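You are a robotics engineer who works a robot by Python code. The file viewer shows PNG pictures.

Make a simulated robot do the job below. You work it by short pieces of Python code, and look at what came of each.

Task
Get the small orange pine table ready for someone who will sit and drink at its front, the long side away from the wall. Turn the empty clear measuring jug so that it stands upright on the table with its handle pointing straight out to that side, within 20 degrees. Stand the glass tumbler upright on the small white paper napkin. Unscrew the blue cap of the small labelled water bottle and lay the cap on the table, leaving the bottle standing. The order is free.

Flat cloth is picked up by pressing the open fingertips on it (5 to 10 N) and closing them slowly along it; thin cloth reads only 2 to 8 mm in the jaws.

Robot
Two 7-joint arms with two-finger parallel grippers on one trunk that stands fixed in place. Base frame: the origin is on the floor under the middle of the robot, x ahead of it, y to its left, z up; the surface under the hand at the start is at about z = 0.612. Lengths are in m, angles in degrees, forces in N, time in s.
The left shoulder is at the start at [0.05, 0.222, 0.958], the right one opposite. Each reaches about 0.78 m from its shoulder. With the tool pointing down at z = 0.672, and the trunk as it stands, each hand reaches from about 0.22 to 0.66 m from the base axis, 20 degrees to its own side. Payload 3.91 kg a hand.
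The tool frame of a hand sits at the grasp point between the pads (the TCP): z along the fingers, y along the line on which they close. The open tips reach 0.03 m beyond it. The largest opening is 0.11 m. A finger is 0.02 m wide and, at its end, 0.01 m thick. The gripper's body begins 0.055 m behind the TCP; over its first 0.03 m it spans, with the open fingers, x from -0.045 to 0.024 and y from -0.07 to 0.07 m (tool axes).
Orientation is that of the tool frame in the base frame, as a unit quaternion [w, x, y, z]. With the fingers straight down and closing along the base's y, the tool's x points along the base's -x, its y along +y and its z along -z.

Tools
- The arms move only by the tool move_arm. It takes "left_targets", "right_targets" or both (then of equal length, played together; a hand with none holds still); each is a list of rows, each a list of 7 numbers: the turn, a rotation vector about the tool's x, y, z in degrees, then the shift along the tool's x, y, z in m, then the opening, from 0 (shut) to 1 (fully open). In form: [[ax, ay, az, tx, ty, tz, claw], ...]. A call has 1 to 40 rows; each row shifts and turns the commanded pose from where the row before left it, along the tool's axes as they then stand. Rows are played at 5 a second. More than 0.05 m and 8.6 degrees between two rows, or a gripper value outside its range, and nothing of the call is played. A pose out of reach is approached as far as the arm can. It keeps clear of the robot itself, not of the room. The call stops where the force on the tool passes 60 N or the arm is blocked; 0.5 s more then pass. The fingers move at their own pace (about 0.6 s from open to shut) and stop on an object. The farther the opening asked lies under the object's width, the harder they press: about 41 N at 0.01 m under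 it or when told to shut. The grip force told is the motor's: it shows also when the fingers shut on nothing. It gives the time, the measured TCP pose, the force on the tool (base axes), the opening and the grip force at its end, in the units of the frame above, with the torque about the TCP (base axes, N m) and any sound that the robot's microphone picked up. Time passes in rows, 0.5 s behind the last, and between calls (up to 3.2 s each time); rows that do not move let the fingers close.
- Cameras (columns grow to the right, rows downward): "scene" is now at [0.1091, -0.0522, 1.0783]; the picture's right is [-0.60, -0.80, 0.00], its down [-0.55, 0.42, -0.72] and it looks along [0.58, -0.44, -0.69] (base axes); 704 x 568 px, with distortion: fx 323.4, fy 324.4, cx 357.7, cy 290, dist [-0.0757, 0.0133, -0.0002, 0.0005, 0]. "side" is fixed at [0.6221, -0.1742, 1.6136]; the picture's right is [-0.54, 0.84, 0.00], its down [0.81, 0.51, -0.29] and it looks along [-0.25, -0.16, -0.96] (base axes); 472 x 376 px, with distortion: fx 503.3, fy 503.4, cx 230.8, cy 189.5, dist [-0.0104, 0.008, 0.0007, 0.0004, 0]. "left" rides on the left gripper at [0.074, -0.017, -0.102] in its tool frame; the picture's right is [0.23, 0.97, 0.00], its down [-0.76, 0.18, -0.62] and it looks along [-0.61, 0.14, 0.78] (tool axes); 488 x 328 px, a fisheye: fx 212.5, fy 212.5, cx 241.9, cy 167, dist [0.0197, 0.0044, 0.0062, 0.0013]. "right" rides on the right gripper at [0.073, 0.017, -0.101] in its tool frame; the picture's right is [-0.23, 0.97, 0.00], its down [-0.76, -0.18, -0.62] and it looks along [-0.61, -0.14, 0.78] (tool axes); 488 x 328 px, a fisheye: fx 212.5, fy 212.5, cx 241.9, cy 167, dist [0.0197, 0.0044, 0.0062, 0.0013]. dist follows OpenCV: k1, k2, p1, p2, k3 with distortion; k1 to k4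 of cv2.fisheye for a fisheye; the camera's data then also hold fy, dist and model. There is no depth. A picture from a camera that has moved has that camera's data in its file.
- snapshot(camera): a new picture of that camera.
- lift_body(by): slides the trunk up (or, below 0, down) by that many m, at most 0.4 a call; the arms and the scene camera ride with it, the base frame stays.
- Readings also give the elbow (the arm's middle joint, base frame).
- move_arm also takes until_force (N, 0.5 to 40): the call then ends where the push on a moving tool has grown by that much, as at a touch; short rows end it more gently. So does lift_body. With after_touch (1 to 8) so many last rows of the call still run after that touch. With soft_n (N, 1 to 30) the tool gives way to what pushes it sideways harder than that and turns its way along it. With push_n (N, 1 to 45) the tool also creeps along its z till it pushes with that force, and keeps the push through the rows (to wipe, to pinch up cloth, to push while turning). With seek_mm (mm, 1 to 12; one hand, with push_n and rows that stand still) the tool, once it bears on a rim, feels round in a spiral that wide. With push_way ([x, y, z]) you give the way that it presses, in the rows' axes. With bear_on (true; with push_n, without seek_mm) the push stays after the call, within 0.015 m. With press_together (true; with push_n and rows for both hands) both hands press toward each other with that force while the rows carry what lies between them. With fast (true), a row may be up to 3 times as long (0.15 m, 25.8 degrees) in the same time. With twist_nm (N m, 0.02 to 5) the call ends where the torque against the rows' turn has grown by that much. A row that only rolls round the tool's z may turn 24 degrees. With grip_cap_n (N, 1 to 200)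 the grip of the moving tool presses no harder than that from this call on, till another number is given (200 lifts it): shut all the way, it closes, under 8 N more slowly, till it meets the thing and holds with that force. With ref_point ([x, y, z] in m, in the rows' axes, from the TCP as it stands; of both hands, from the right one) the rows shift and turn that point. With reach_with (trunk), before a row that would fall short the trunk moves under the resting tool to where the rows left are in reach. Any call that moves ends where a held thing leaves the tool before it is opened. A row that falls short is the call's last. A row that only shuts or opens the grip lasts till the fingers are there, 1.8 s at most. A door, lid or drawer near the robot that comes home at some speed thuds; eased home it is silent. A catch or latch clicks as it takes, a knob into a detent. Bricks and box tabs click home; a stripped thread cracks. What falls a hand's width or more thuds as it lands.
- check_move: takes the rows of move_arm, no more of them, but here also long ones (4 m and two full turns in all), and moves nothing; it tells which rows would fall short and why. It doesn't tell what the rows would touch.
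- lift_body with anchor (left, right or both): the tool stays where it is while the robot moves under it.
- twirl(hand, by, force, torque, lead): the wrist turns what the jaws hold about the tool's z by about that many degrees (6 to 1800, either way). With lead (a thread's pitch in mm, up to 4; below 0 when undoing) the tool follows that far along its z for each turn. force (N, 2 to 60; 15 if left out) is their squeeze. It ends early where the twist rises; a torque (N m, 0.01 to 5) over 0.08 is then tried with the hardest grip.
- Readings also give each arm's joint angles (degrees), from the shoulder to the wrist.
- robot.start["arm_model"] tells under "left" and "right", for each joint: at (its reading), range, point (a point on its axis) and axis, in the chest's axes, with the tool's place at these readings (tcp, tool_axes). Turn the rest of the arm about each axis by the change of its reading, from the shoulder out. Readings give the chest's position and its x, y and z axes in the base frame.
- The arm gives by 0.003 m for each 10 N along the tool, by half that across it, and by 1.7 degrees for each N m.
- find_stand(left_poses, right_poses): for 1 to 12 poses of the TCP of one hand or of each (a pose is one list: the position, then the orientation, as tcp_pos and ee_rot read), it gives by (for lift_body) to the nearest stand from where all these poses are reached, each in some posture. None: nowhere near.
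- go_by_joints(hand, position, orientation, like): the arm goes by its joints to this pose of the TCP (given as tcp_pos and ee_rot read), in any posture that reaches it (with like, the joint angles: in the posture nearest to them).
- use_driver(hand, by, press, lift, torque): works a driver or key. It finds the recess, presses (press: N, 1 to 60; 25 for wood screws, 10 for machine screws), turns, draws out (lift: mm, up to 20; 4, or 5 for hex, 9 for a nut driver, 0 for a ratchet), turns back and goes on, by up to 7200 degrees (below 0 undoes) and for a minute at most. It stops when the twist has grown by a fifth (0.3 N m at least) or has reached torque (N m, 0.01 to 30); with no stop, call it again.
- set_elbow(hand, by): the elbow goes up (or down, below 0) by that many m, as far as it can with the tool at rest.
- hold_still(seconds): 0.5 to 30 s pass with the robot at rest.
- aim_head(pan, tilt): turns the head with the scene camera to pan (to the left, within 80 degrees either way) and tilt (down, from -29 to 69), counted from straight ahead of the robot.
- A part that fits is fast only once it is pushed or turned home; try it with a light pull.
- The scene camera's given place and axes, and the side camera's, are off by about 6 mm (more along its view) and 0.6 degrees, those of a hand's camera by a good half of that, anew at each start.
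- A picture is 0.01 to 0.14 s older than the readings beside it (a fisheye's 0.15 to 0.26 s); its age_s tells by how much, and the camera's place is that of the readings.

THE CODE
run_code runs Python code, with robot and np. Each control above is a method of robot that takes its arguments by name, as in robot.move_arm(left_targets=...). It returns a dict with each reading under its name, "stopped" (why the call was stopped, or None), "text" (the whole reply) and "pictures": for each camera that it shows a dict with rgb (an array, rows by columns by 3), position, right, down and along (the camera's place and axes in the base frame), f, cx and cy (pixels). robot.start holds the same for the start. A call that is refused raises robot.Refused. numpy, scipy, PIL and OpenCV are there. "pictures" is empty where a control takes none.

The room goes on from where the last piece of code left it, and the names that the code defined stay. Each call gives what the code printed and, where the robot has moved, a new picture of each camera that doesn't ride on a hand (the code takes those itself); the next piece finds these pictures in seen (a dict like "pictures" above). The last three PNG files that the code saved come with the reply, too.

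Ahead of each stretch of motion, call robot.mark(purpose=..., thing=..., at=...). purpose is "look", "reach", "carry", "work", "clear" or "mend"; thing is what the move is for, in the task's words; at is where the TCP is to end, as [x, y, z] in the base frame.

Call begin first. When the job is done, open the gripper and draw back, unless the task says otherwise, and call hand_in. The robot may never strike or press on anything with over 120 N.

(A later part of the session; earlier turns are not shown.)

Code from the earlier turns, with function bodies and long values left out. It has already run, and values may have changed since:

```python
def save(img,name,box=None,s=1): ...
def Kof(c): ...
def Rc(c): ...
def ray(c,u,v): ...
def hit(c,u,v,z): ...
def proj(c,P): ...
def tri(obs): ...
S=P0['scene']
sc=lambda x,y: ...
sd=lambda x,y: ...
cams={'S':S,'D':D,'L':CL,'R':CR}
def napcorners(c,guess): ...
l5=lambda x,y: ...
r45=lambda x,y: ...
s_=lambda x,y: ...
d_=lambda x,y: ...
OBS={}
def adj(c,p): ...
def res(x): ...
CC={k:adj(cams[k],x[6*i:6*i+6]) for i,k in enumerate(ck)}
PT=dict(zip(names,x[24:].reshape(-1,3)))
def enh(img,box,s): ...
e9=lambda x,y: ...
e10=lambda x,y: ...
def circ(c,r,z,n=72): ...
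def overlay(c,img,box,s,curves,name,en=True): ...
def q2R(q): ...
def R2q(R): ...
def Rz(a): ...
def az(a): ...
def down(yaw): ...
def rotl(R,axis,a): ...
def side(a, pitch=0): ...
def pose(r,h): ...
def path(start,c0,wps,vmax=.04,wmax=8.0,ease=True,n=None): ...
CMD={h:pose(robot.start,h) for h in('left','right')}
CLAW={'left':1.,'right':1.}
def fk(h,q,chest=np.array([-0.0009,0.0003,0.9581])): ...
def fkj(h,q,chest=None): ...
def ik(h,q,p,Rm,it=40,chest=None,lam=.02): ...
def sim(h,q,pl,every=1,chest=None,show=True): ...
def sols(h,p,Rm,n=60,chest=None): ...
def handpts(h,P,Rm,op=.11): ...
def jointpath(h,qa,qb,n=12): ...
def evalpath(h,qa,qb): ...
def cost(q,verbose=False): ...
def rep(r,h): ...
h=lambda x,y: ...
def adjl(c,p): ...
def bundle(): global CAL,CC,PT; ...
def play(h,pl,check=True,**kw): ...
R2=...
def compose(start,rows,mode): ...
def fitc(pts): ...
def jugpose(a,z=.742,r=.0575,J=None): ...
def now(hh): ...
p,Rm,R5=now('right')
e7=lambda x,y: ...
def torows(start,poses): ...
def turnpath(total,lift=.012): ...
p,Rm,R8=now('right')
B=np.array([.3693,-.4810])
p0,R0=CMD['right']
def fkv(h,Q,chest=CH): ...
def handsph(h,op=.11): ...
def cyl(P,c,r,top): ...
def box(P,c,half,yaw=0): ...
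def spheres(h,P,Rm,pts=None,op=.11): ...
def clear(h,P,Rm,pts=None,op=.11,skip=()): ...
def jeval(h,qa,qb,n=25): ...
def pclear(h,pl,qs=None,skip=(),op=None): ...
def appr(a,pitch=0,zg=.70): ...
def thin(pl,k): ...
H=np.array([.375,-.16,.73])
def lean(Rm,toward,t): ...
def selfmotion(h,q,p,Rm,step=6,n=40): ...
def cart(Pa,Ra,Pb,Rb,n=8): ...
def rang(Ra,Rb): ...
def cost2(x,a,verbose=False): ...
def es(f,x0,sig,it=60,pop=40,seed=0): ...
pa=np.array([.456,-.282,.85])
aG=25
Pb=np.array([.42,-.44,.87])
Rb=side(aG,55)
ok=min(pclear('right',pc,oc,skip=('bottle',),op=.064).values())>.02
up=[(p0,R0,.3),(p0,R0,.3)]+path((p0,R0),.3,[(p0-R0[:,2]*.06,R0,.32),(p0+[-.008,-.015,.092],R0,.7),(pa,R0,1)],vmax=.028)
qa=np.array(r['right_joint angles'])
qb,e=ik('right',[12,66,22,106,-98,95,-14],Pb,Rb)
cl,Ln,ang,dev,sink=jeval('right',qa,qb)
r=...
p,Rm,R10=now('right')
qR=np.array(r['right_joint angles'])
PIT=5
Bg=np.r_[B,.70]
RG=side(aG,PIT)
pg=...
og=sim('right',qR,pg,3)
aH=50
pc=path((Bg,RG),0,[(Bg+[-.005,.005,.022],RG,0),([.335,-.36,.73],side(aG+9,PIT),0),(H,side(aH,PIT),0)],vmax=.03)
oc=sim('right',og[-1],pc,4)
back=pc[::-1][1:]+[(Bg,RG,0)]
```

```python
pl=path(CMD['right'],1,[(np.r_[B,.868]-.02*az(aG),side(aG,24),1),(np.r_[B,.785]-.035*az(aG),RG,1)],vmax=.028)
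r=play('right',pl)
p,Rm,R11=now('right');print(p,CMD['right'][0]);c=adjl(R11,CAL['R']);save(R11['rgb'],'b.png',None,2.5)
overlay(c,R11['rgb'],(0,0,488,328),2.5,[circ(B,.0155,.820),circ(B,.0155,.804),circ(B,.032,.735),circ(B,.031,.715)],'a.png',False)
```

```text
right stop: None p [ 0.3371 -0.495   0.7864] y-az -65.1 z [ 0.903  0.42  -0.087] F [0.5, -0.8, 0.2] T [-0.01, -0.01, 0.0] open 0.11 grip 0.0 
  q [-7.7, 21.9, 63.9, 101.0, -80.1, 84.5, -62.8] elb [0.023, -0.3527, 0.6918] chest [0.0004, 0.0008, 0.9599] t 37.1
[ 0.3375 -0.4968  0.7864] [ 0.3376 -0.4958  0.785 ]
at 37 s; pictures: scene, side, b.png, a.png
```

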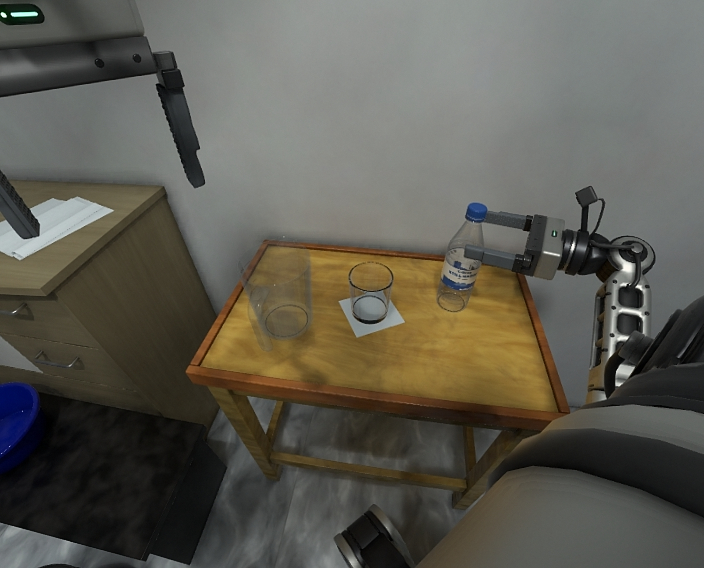

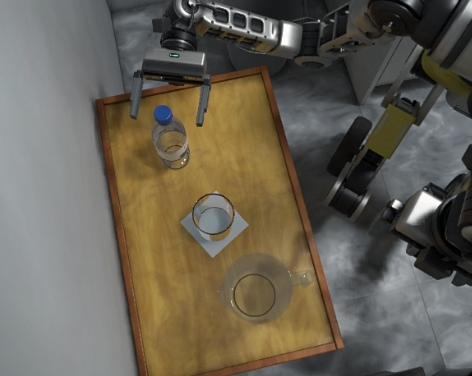

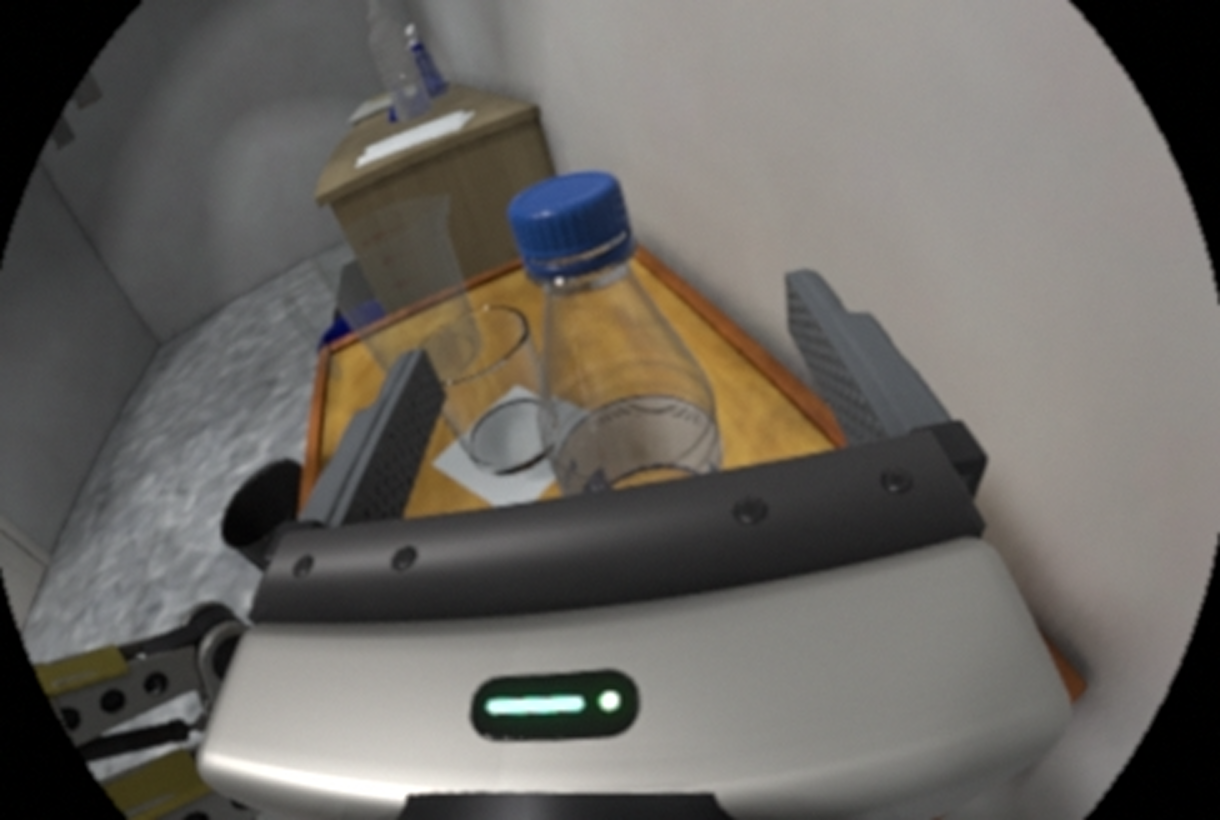

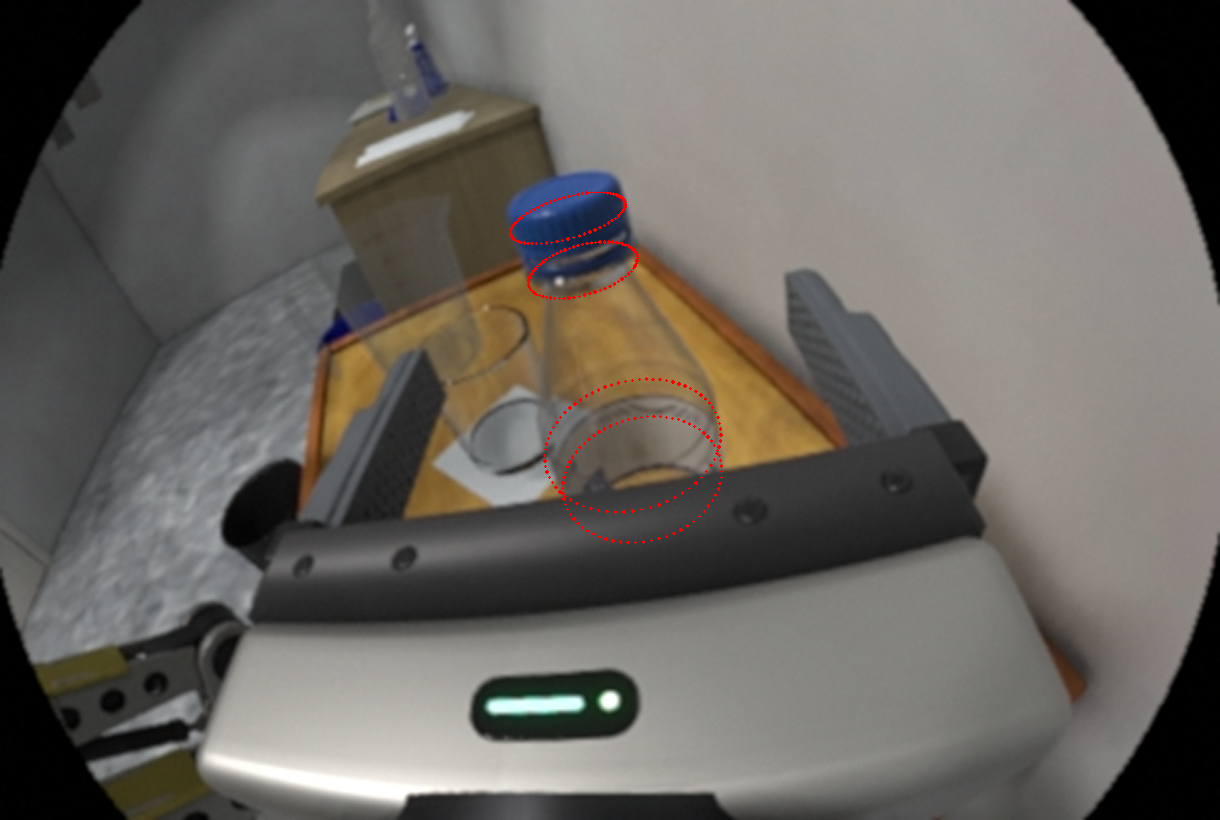

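```python
cams.update({'R2':R2,'R5':R5,'R10':R10,'R11':R11,'R8':R8})
OBS['nap1']['R2']=(h(502,135),.5)
OBS['bb']['R2']=(h(174,221),1.)
OBS['nap0']['R5']=(e7(513,682),.6);OBS['nap3']['R5']=(e7(186,474),.6);OBS['jb']['R5']=(e7(705,294),.8)
OBS['nap1']['R10']=(h(612,288),.6);OBS['nap2']['R10']=(h(549,404),.6)
OBS['nap1']['R8']=None;del OBS['nap1']['R8']
OBS['nap0']['R8']=(h(655,66),.6);OBS['nap2']['R8']=(h(953,103),.6);OBS['nap3']['R8']=(h(800,223),.6)
OBS['nap3']['R11']=(h(434,463),.7);OBS['nap0']['R11']=(h(521,385),.7)
OBS['cap']['R11']=(h(565,197),.8)
bundle()
B2=PT['cap'][:2];zc=PT['cap'][2]
overlay(CC['R11'],R11['rgb'],(185,55,275,135),12,[circ(B2,.0145,zc),circ(B2,.0155,zc-.0135),circ(B2,.0155,zc-.018)],'a.png',False)
overlay(CC['S'],S['rgb'],(455,192,500,232),20,[circ(B2,.0145,zc),circ(B2,.0155,zc-.0135),circ(B2,.0155,zc-.018)],'b.png',False)
```

```text
cost 36.182791727611765
S [-0.0017 -0.0032 -0.0012] [ 0.1711 -0.2824 -0.3751]
D [-0.0011  0.0004 -0.0029] [ 0.0378 -0.139   0.0554]
L [ 0.0001 -0.0005 -0.0033] [ 0.0691 -0.1964  0.1686]
R [-0.      0.0026 -0.0096] [-0.0487  0.1096 -0.0631]
nap0 [ 0.5067 -0.2963  0.6122] [0.0005 0.0004 0.001 ]
nap1 [ 0.4808 -0.394   0.6122] [0.0005 0.0005 0.001 ]
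nap2 [ 0.3835 -0.368   0.6121] [0.0005 0.0005 0.001 ]
nap3 [ 0.4092 -0.2705  0.6122] [0.0005 0.0005 0.001 ]
cap [ 0.3677 -0.4802  0.8262] [0.0008 0.0007 0.0008]
bb [ 0.3677 -0.4815  0.6112] [0.001  0.0013 0.0018]
gr [ 0.5366 -0.4231  0.7027] [0.0009 0.0009 0.0015]
jb [ 0.5225 -0.1827  0.6097] [0.0008 0.0007 0.0017]
FL [0.5166 0.0077 0.6197] [0.0015 0.0013 0.0027]
BR [ 0.3518 -0.7041  0.6179] [0.0015 0.0029 0.0034]
at 37 s; pictures: a.png, b.png
```

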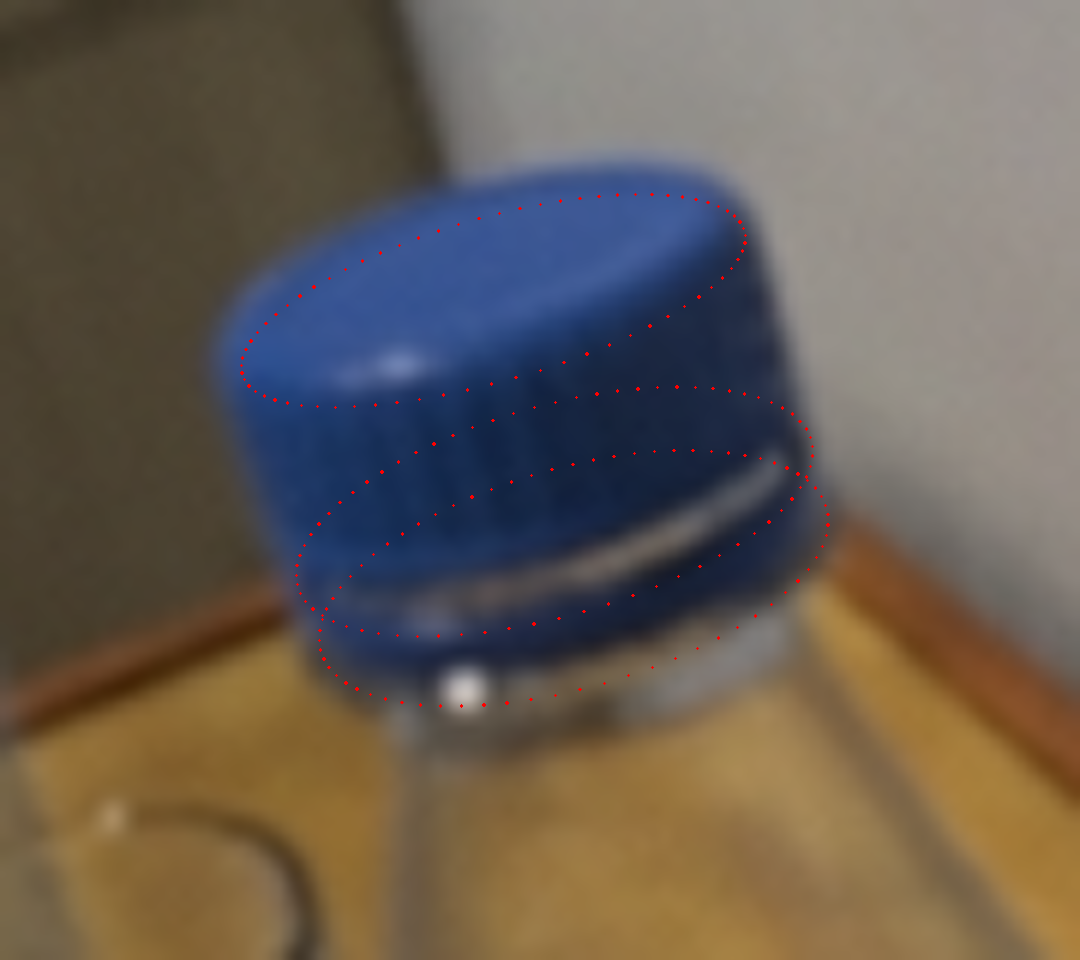

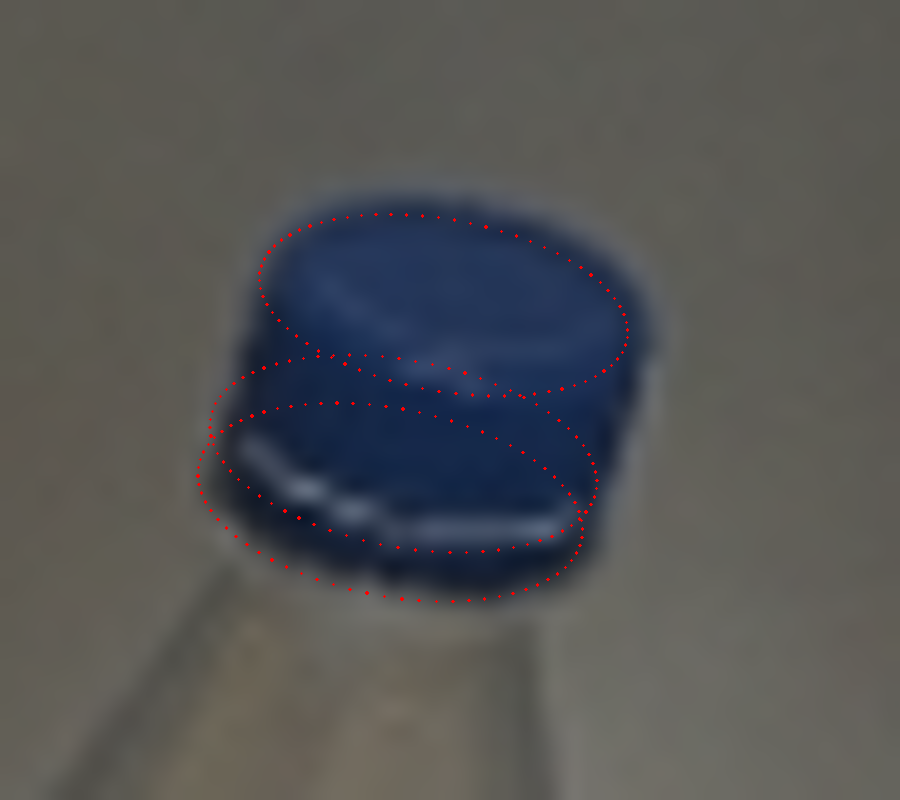

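```python
B=np.array([.3677,-.4808]);N0=np.mean([PT['nap%d'%i] for i in range(4)],0)[:2]
Bg=np.r_[B,.705]
pl=path(CMD['right'],1,[(np.r_[B,.735]-.018*az(aG),RG,1),(Bg+.002*az(aG),RG,.9)],vmax=.025)
r=play('right',pl)
p,Rm,R12=now('right');save(R12['rgb'],'a.png',None,2.5)
if r['stopped'] is None and np.linalg.norm(r['right_contact_force'])<3:
    r=play('right',[(*CMD['right'],0.)],check=False,grip_cap_n=35)
    p,Rm,R13=now('right');save(R13['rgb'],'b.png',None,2.5);print(p)
```

```text
right stop: None p [ 0.3693 -0.4802  0.7051] y-az -65.1 z [ 0.904  0.42  -0.084] F [-0.2, 1.1, 0.4] T [0.0, -0.03, 0.01] open 0.0989 grip 0.0 
  q [-4.7, 16.3, 57.4, 91.0, -83.8, 81.5, -77.0] elb [0.0387, -0.3232, 0.6802] chest [0.0004, 0.0008, 0.9604] t 38.5
right stop: None p [ 0.3694 -0.48    0.705 ] y-az -65.1 z [ 0.903  0.42  -0.085] F [0.0, 0.2, 0.1] T [0.02, -0.02, 0.02] open 0.0616 grip 32.5 
  q [-4.7, 16.3, 57.4, 91.0, -83.8, 81.5, -77.0] elb [0.0387, -0.3232, 0.6802] chest [0.0004, 0.0008, 0.9604] t 39.8
[ 0.3686 -0.4794  0.7044]
at 40 s; pictures: scene, side, a.png, b.png
```

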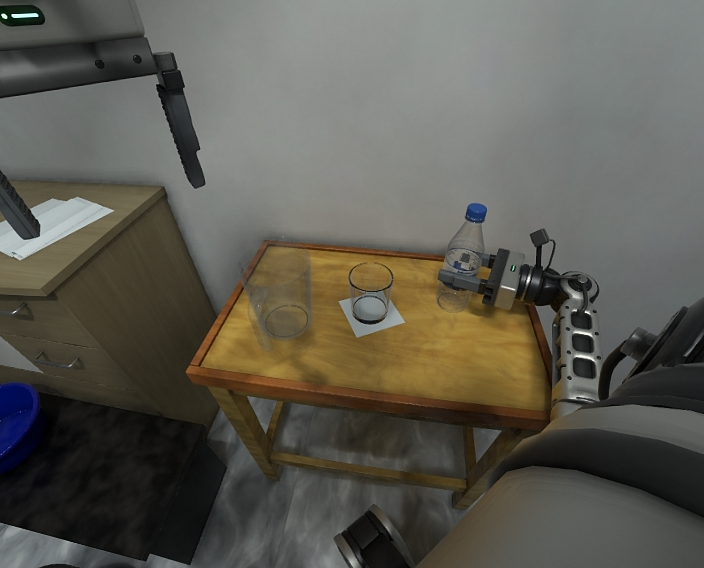

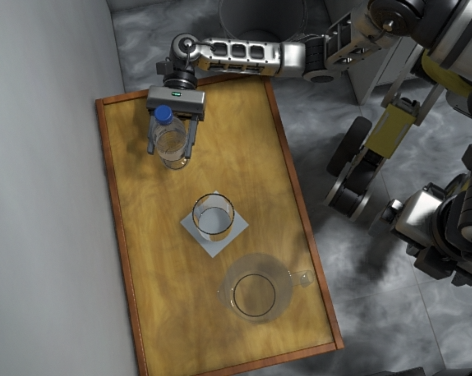

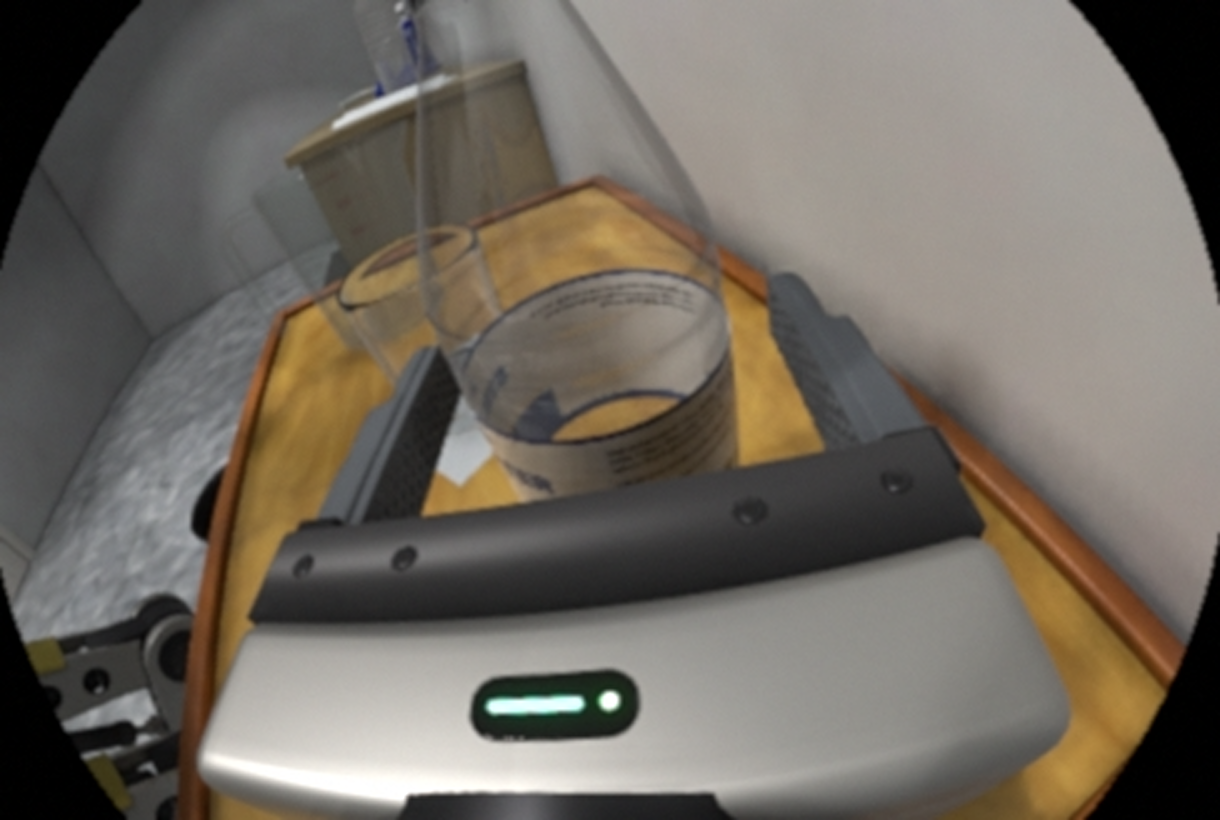

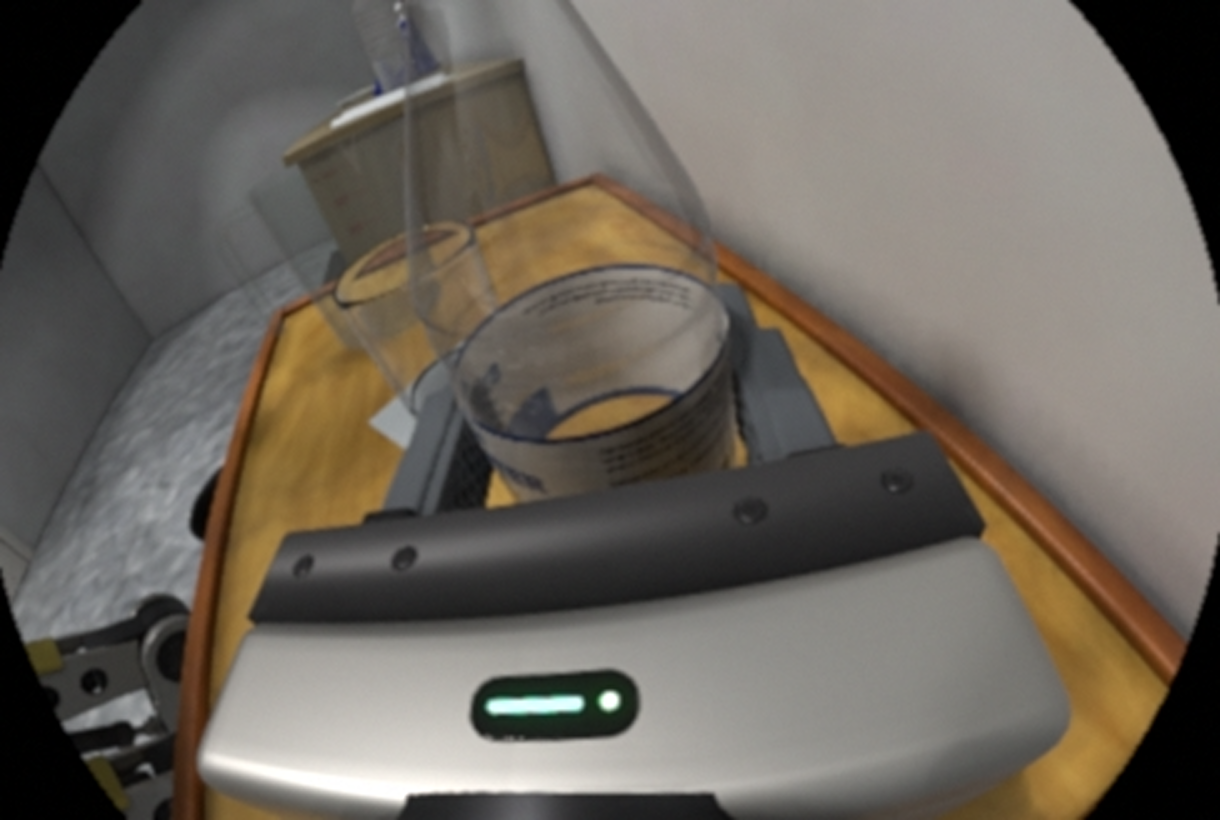

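```python
GR=(CMD['right'][0].copy(),CMD['right'][1].copy())
H=np.array([.370,-.162,.735]);aH=47
def play2(pl_l,pl_r,**kw):
    rl,rr=torows(CMD['left'],pl_l),torows(CMD['right'],pl_r)
    c=robot.check_move(left_targets=rl,right_targets=rr)
    if 'fall short' in c['text']: print('NOT PLAYED',c['text']);return None
    r=robot.move_arm(left_targets=rl,right_targets=rr,**kw)
    for hh,pl in(('left',pl_l),('right',pl_r)):
        CMD[hh]=(pl[-1][0],pl[-1][1]) if r['stopped'] is None else pose(r,hh);CLAW[hh]=pl[-1][2];rep(r,hh)
    return r
pc=path(GR,0,[(GR[0]+[-.005,.005,.022],RG,0),([.335,-.36,.735],side(aG+8,PIT),0),(H,side(aH,PIT),0)],vmax=.028)
capxy=H[:2]-.0017*az(aH)[:2]
CMD['left']=(np.array([.403,-.0333,.9924]),down(90))
yL=20
pl_l=path(CMD['left'],1,[([*capxy,.912],down(yL),.45)],n=len(pc))
print(len(pc),pclear('right',pc,skip=('bottle','lefthand'),op=.064),min(np.hypot(*(w[0][:2]-N0)) for w in pc))
robot.mark(purpose='carry',thing='water bottle',at=[float(v) for v in H])
r=play2(pl_l,pc)
if r:
    p,Rm,L1=now('left');print(p);c=adjl(L1,CAL['L']);save(L1['rgb'],'b.png',None,2.5)
    overlay(c,L1['rgb'],(0,0,488,328),2.5,[circ(capxy,.0145,.858),circ(capxy,.0155,.8445),np.array([PT['nap%d'%i] for i in range(4)]+[PT['FL']])],'a.png',False)
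```

```text
14 {'tumbler': 0.032, 'jug': 0.034, 'table': 0.066, 'wall': 0.102, 'torso': 0.137, 'cab': 0.465} 0.10960976794063314
left stop: None p [ 0.3694 -0.1649  0.9122] y-az 20.1 z [ 0.001  0.004 -1.   ] F [-0.5, -0.3, -0.6] T [0.0, -0.01, -0.01] open 0.0492 grip 0.0 
  q [109.1, -17.5, -83.4, 62.5, 105.9, -98.9, 12.4] elb [0.3107, 0.1142, 1.0525] chest [0.0005, 0.0008, 0.9604] t 43.3
right stop: None p [ 0.3678 -0.1618  0.7347] y-az -43.1 z [ 0.681  0.727 -0.087] F [0.6, -0.1, -1.0] T [0.01, 0.02, 0.01] open 0.0616 grip 31.7 
  q [-18.6, -1.6, 18.3, 128.1, -100.3, 66.8, -65.7] elb [-0.0259, -0.2216, 0.6727] chest [0.0005, 0.0008, 0.9604] t 43.3
[ 0.3685 -0.1654  0.9134]
at 43 s; pictures: scene, side, b.png, a.png
```

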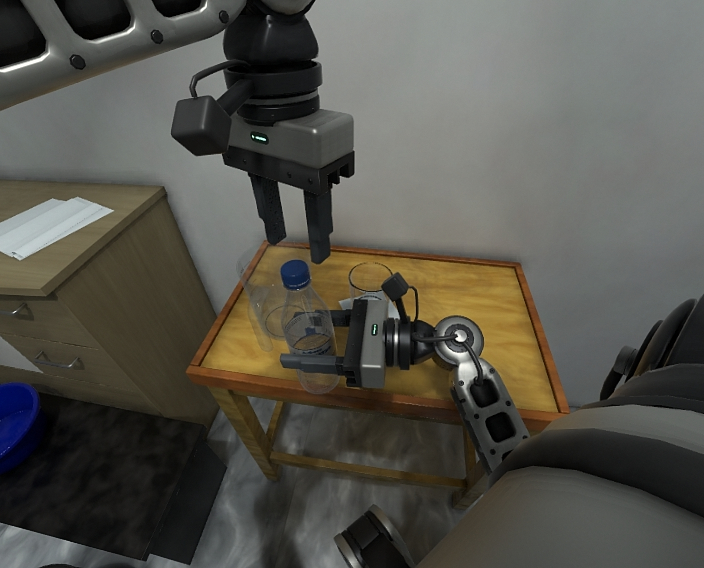

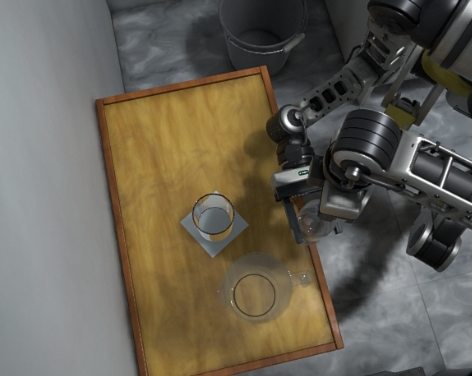

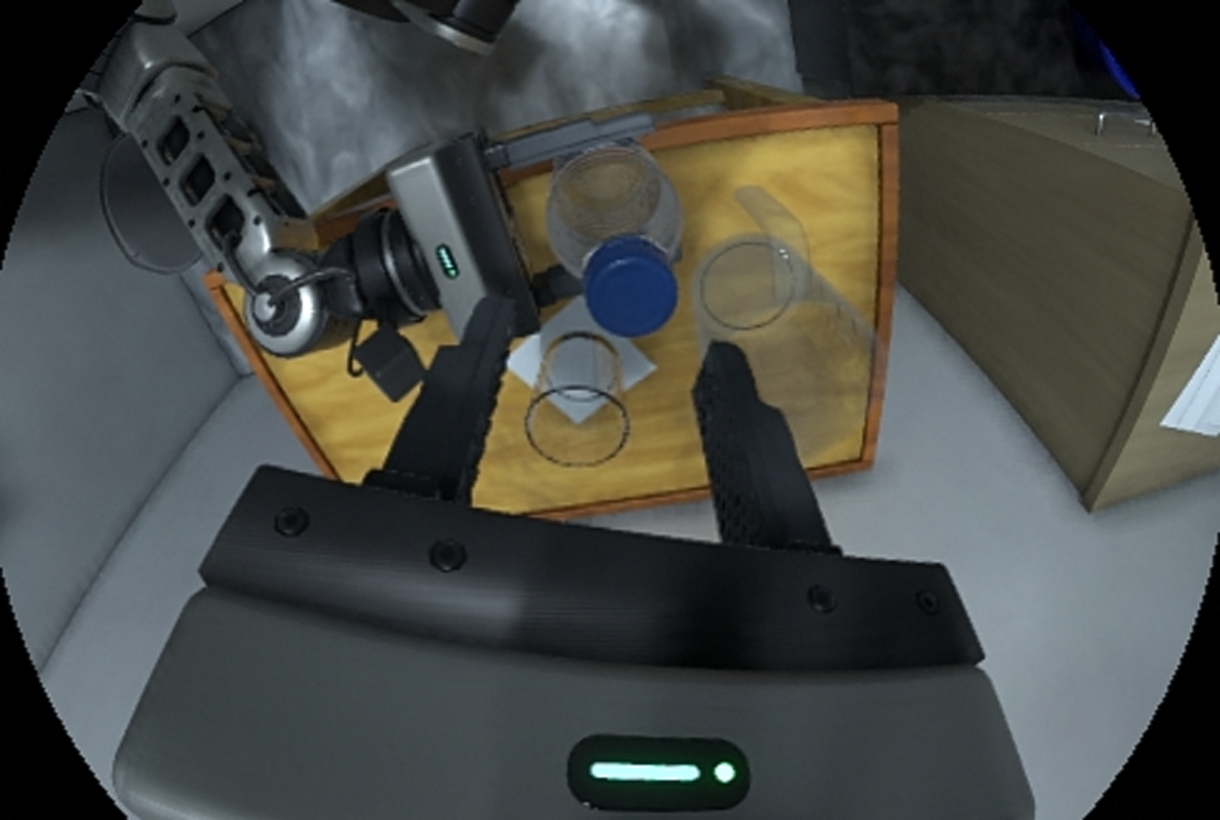

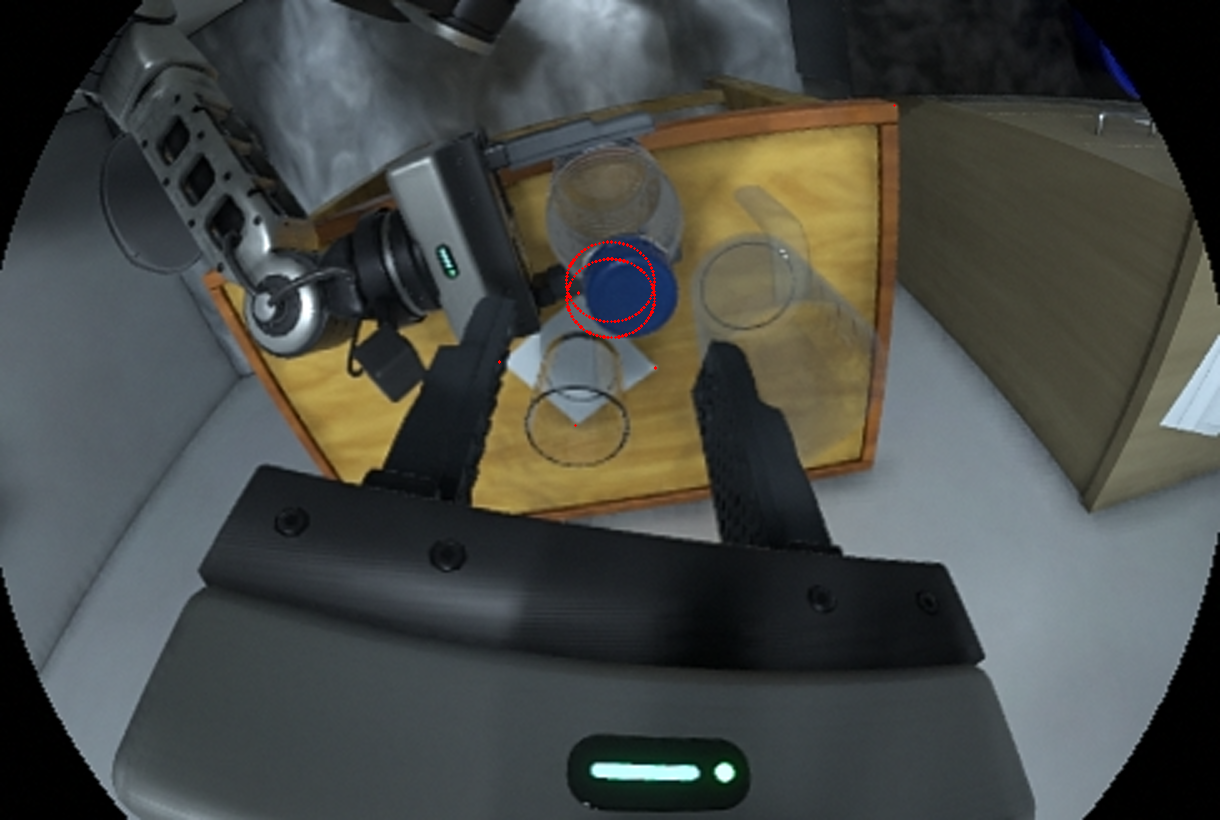

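```python
pR,RR,R14=now('right');pL,RL,L2=now('left');S2=robot.snapshot(camera='scene')['pictures']['scene']
print(pR,pL)
m=np.concatenate([R13['rgb'][0:220,130:340],R14['rgb'][0:220,130:340]],1);save(m,'a.png',None,3)
def tips(p,Rm,op): return p+np.array([[x,sy*(op/2+d),.03] for x in(-.01,.01) for sy in(-1,1) for d in (0,.01)])@Rm.T
cS=adjl(S2,CAL['S']);cL=adjl(L2,CAL['L'])
overlay(cS,S2['rgb'],(250,210,350,300),11,[circ(capxy,.0145,.858),circ(capxy,.0155,.8445),tips(pL,RL,.0492)],'b.png',False)
overlay(cL,L2['rgb'],(170,80,320,190),8,[circ(capxy,.0145,.858),tips(pL,RL,.0492)],'c.png',True)
```

```text
[ 0.3692 -0.161   0.7362] [ 0.3685 -0.1654  0.9134]
at 43 s; pictures: a.png, b.png, c.png
```

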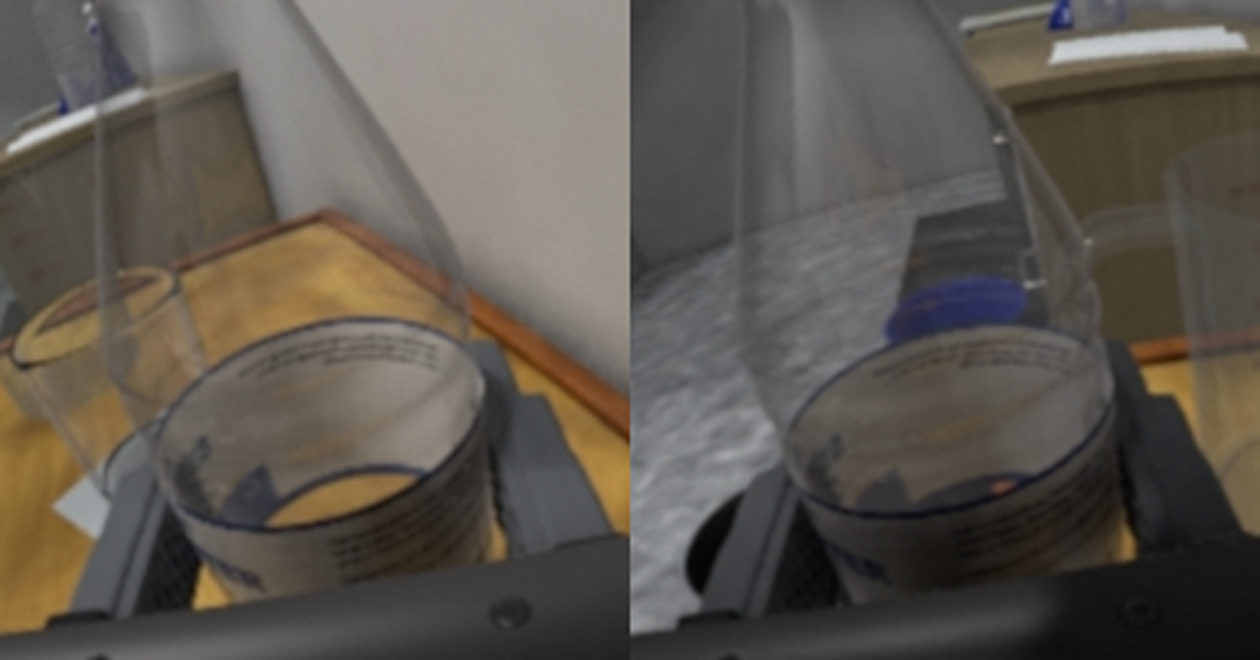

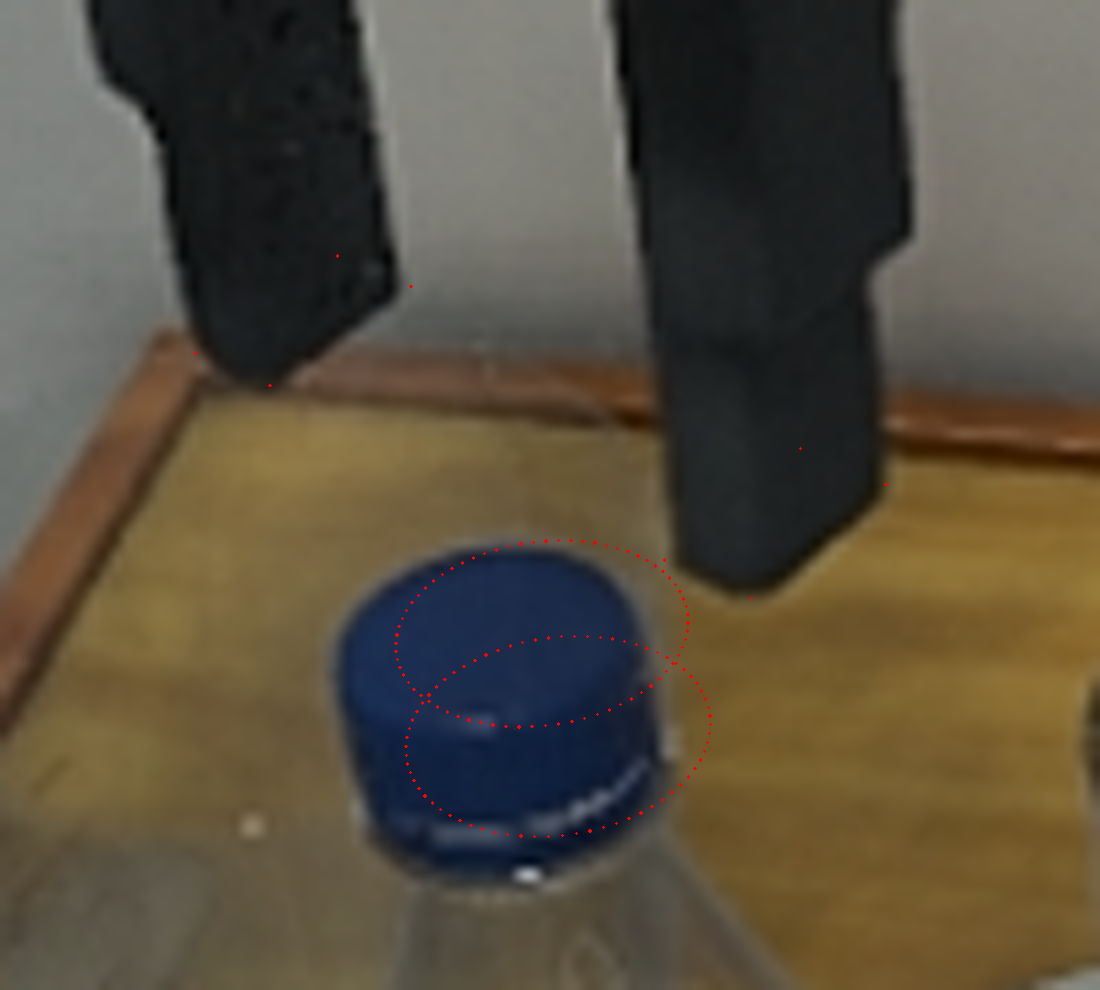

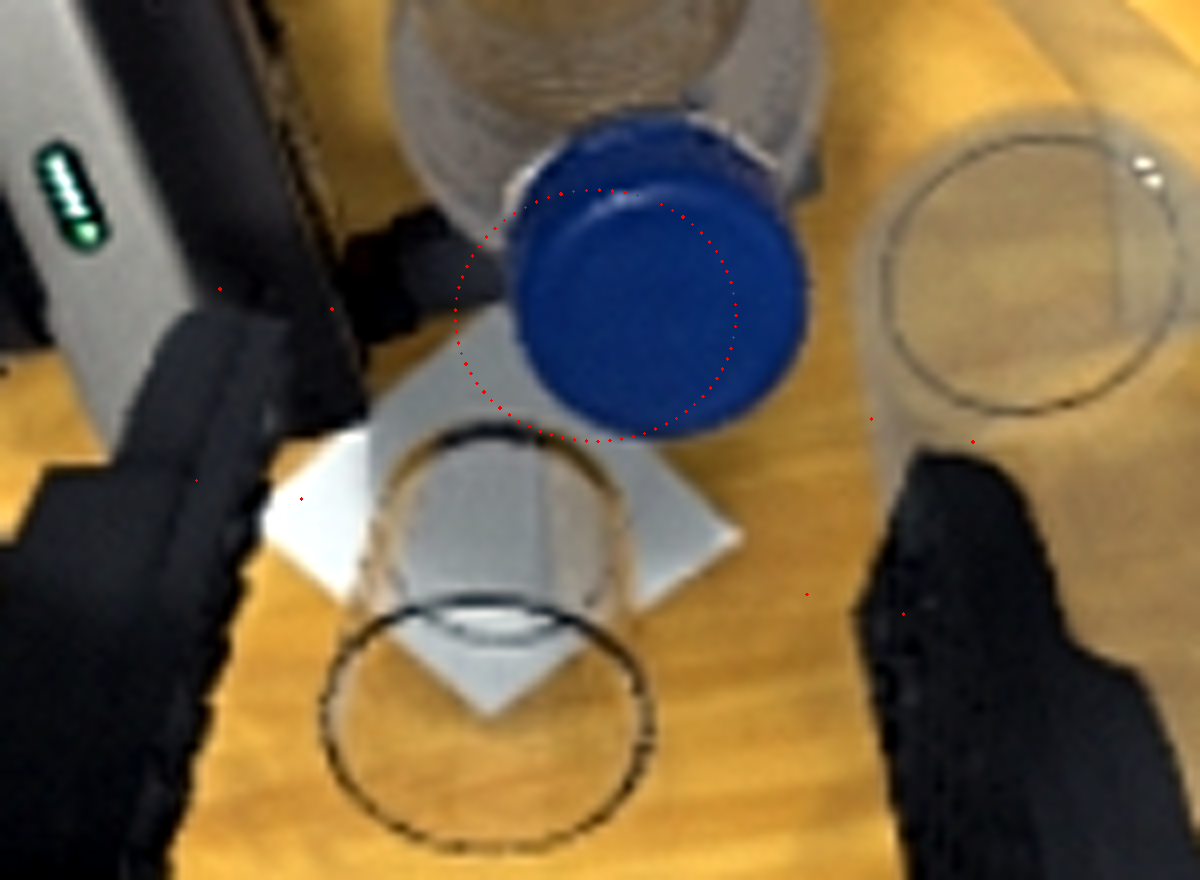

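```python
r=robot.hold_still(seconds=.6);rep(r,'left');rep(r,'right')
pR,RR,R15=now('right');pL,RL,L3=now('left');S3=robot.snapshot(camera='scene')['pictures']['scene'];D3=robot.snapshot(camera='side')['pictures']['side']
print(pR,pL,L3['age_s'])
m=np.concatenate([R13['rgb'][0:220,130:340],R14['rgb'][0:220,130:340],R15['rgb'][0:220,130:340]],1);save(m,'a.png',None,2.4)
cS=adjl(S3,CAL['S']);cL=adjl(L3,CAL['L'])
overlay(cS,S3['rgb'],(255,225,365,405),6,[circ(capxy,.0145,.858),circ(capxy,.0155,.8445),circ(capxy,.031,.752),circ(capxy,.031,.707),circ(capxy,.029,.645),tips(pL,RL,.0492)],'b.png',True)
overlay(cL,L3['rgb'],(170,40,320,170),8,[circ(capxy,.0145,.858),tips(pL,RL,.0492)],'c.png',True)
```

```text
left stop: None p [ 0.3693 -0.1649  0.912 ] y-az 20.1 z [ 0.001  0.004 -1.   ] F [0.1, -0.2, -0.8] T [-0.01, 0.01, 0.0] open 0.0492 grip 0.0 
  q [109.0, -17.5, -83.4, 62.5, 105.9, -98.9, 12.4] elb [0.3107, 0.1142, 1.0525] chest [0.0004, 0.0008, 0.9604] t 43.9
right stop: None p [ 0.3678 -0.162   0.7347] y-az -43.3 z [ 0.683  0.725 -0.085] F [0.4, -0.1, -0.5] T [0.0, 0.01, 0.01] open 0.0616 grip 31.8 
  q [-18.6, -1.5, 18.3, 128.1, -100.3, 66.8, -65.7] elb [-0.0259, -0.2216, 0.6727] chest [0.0004, 0.0008, 0.9604] t 43.9
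[ 0.3691 -0.1612  0.7362] [ 0.3684 -0.1655  0.9133] 0.215
at 44 s; pictures: scene, side, a.png, b.png, c.png
```

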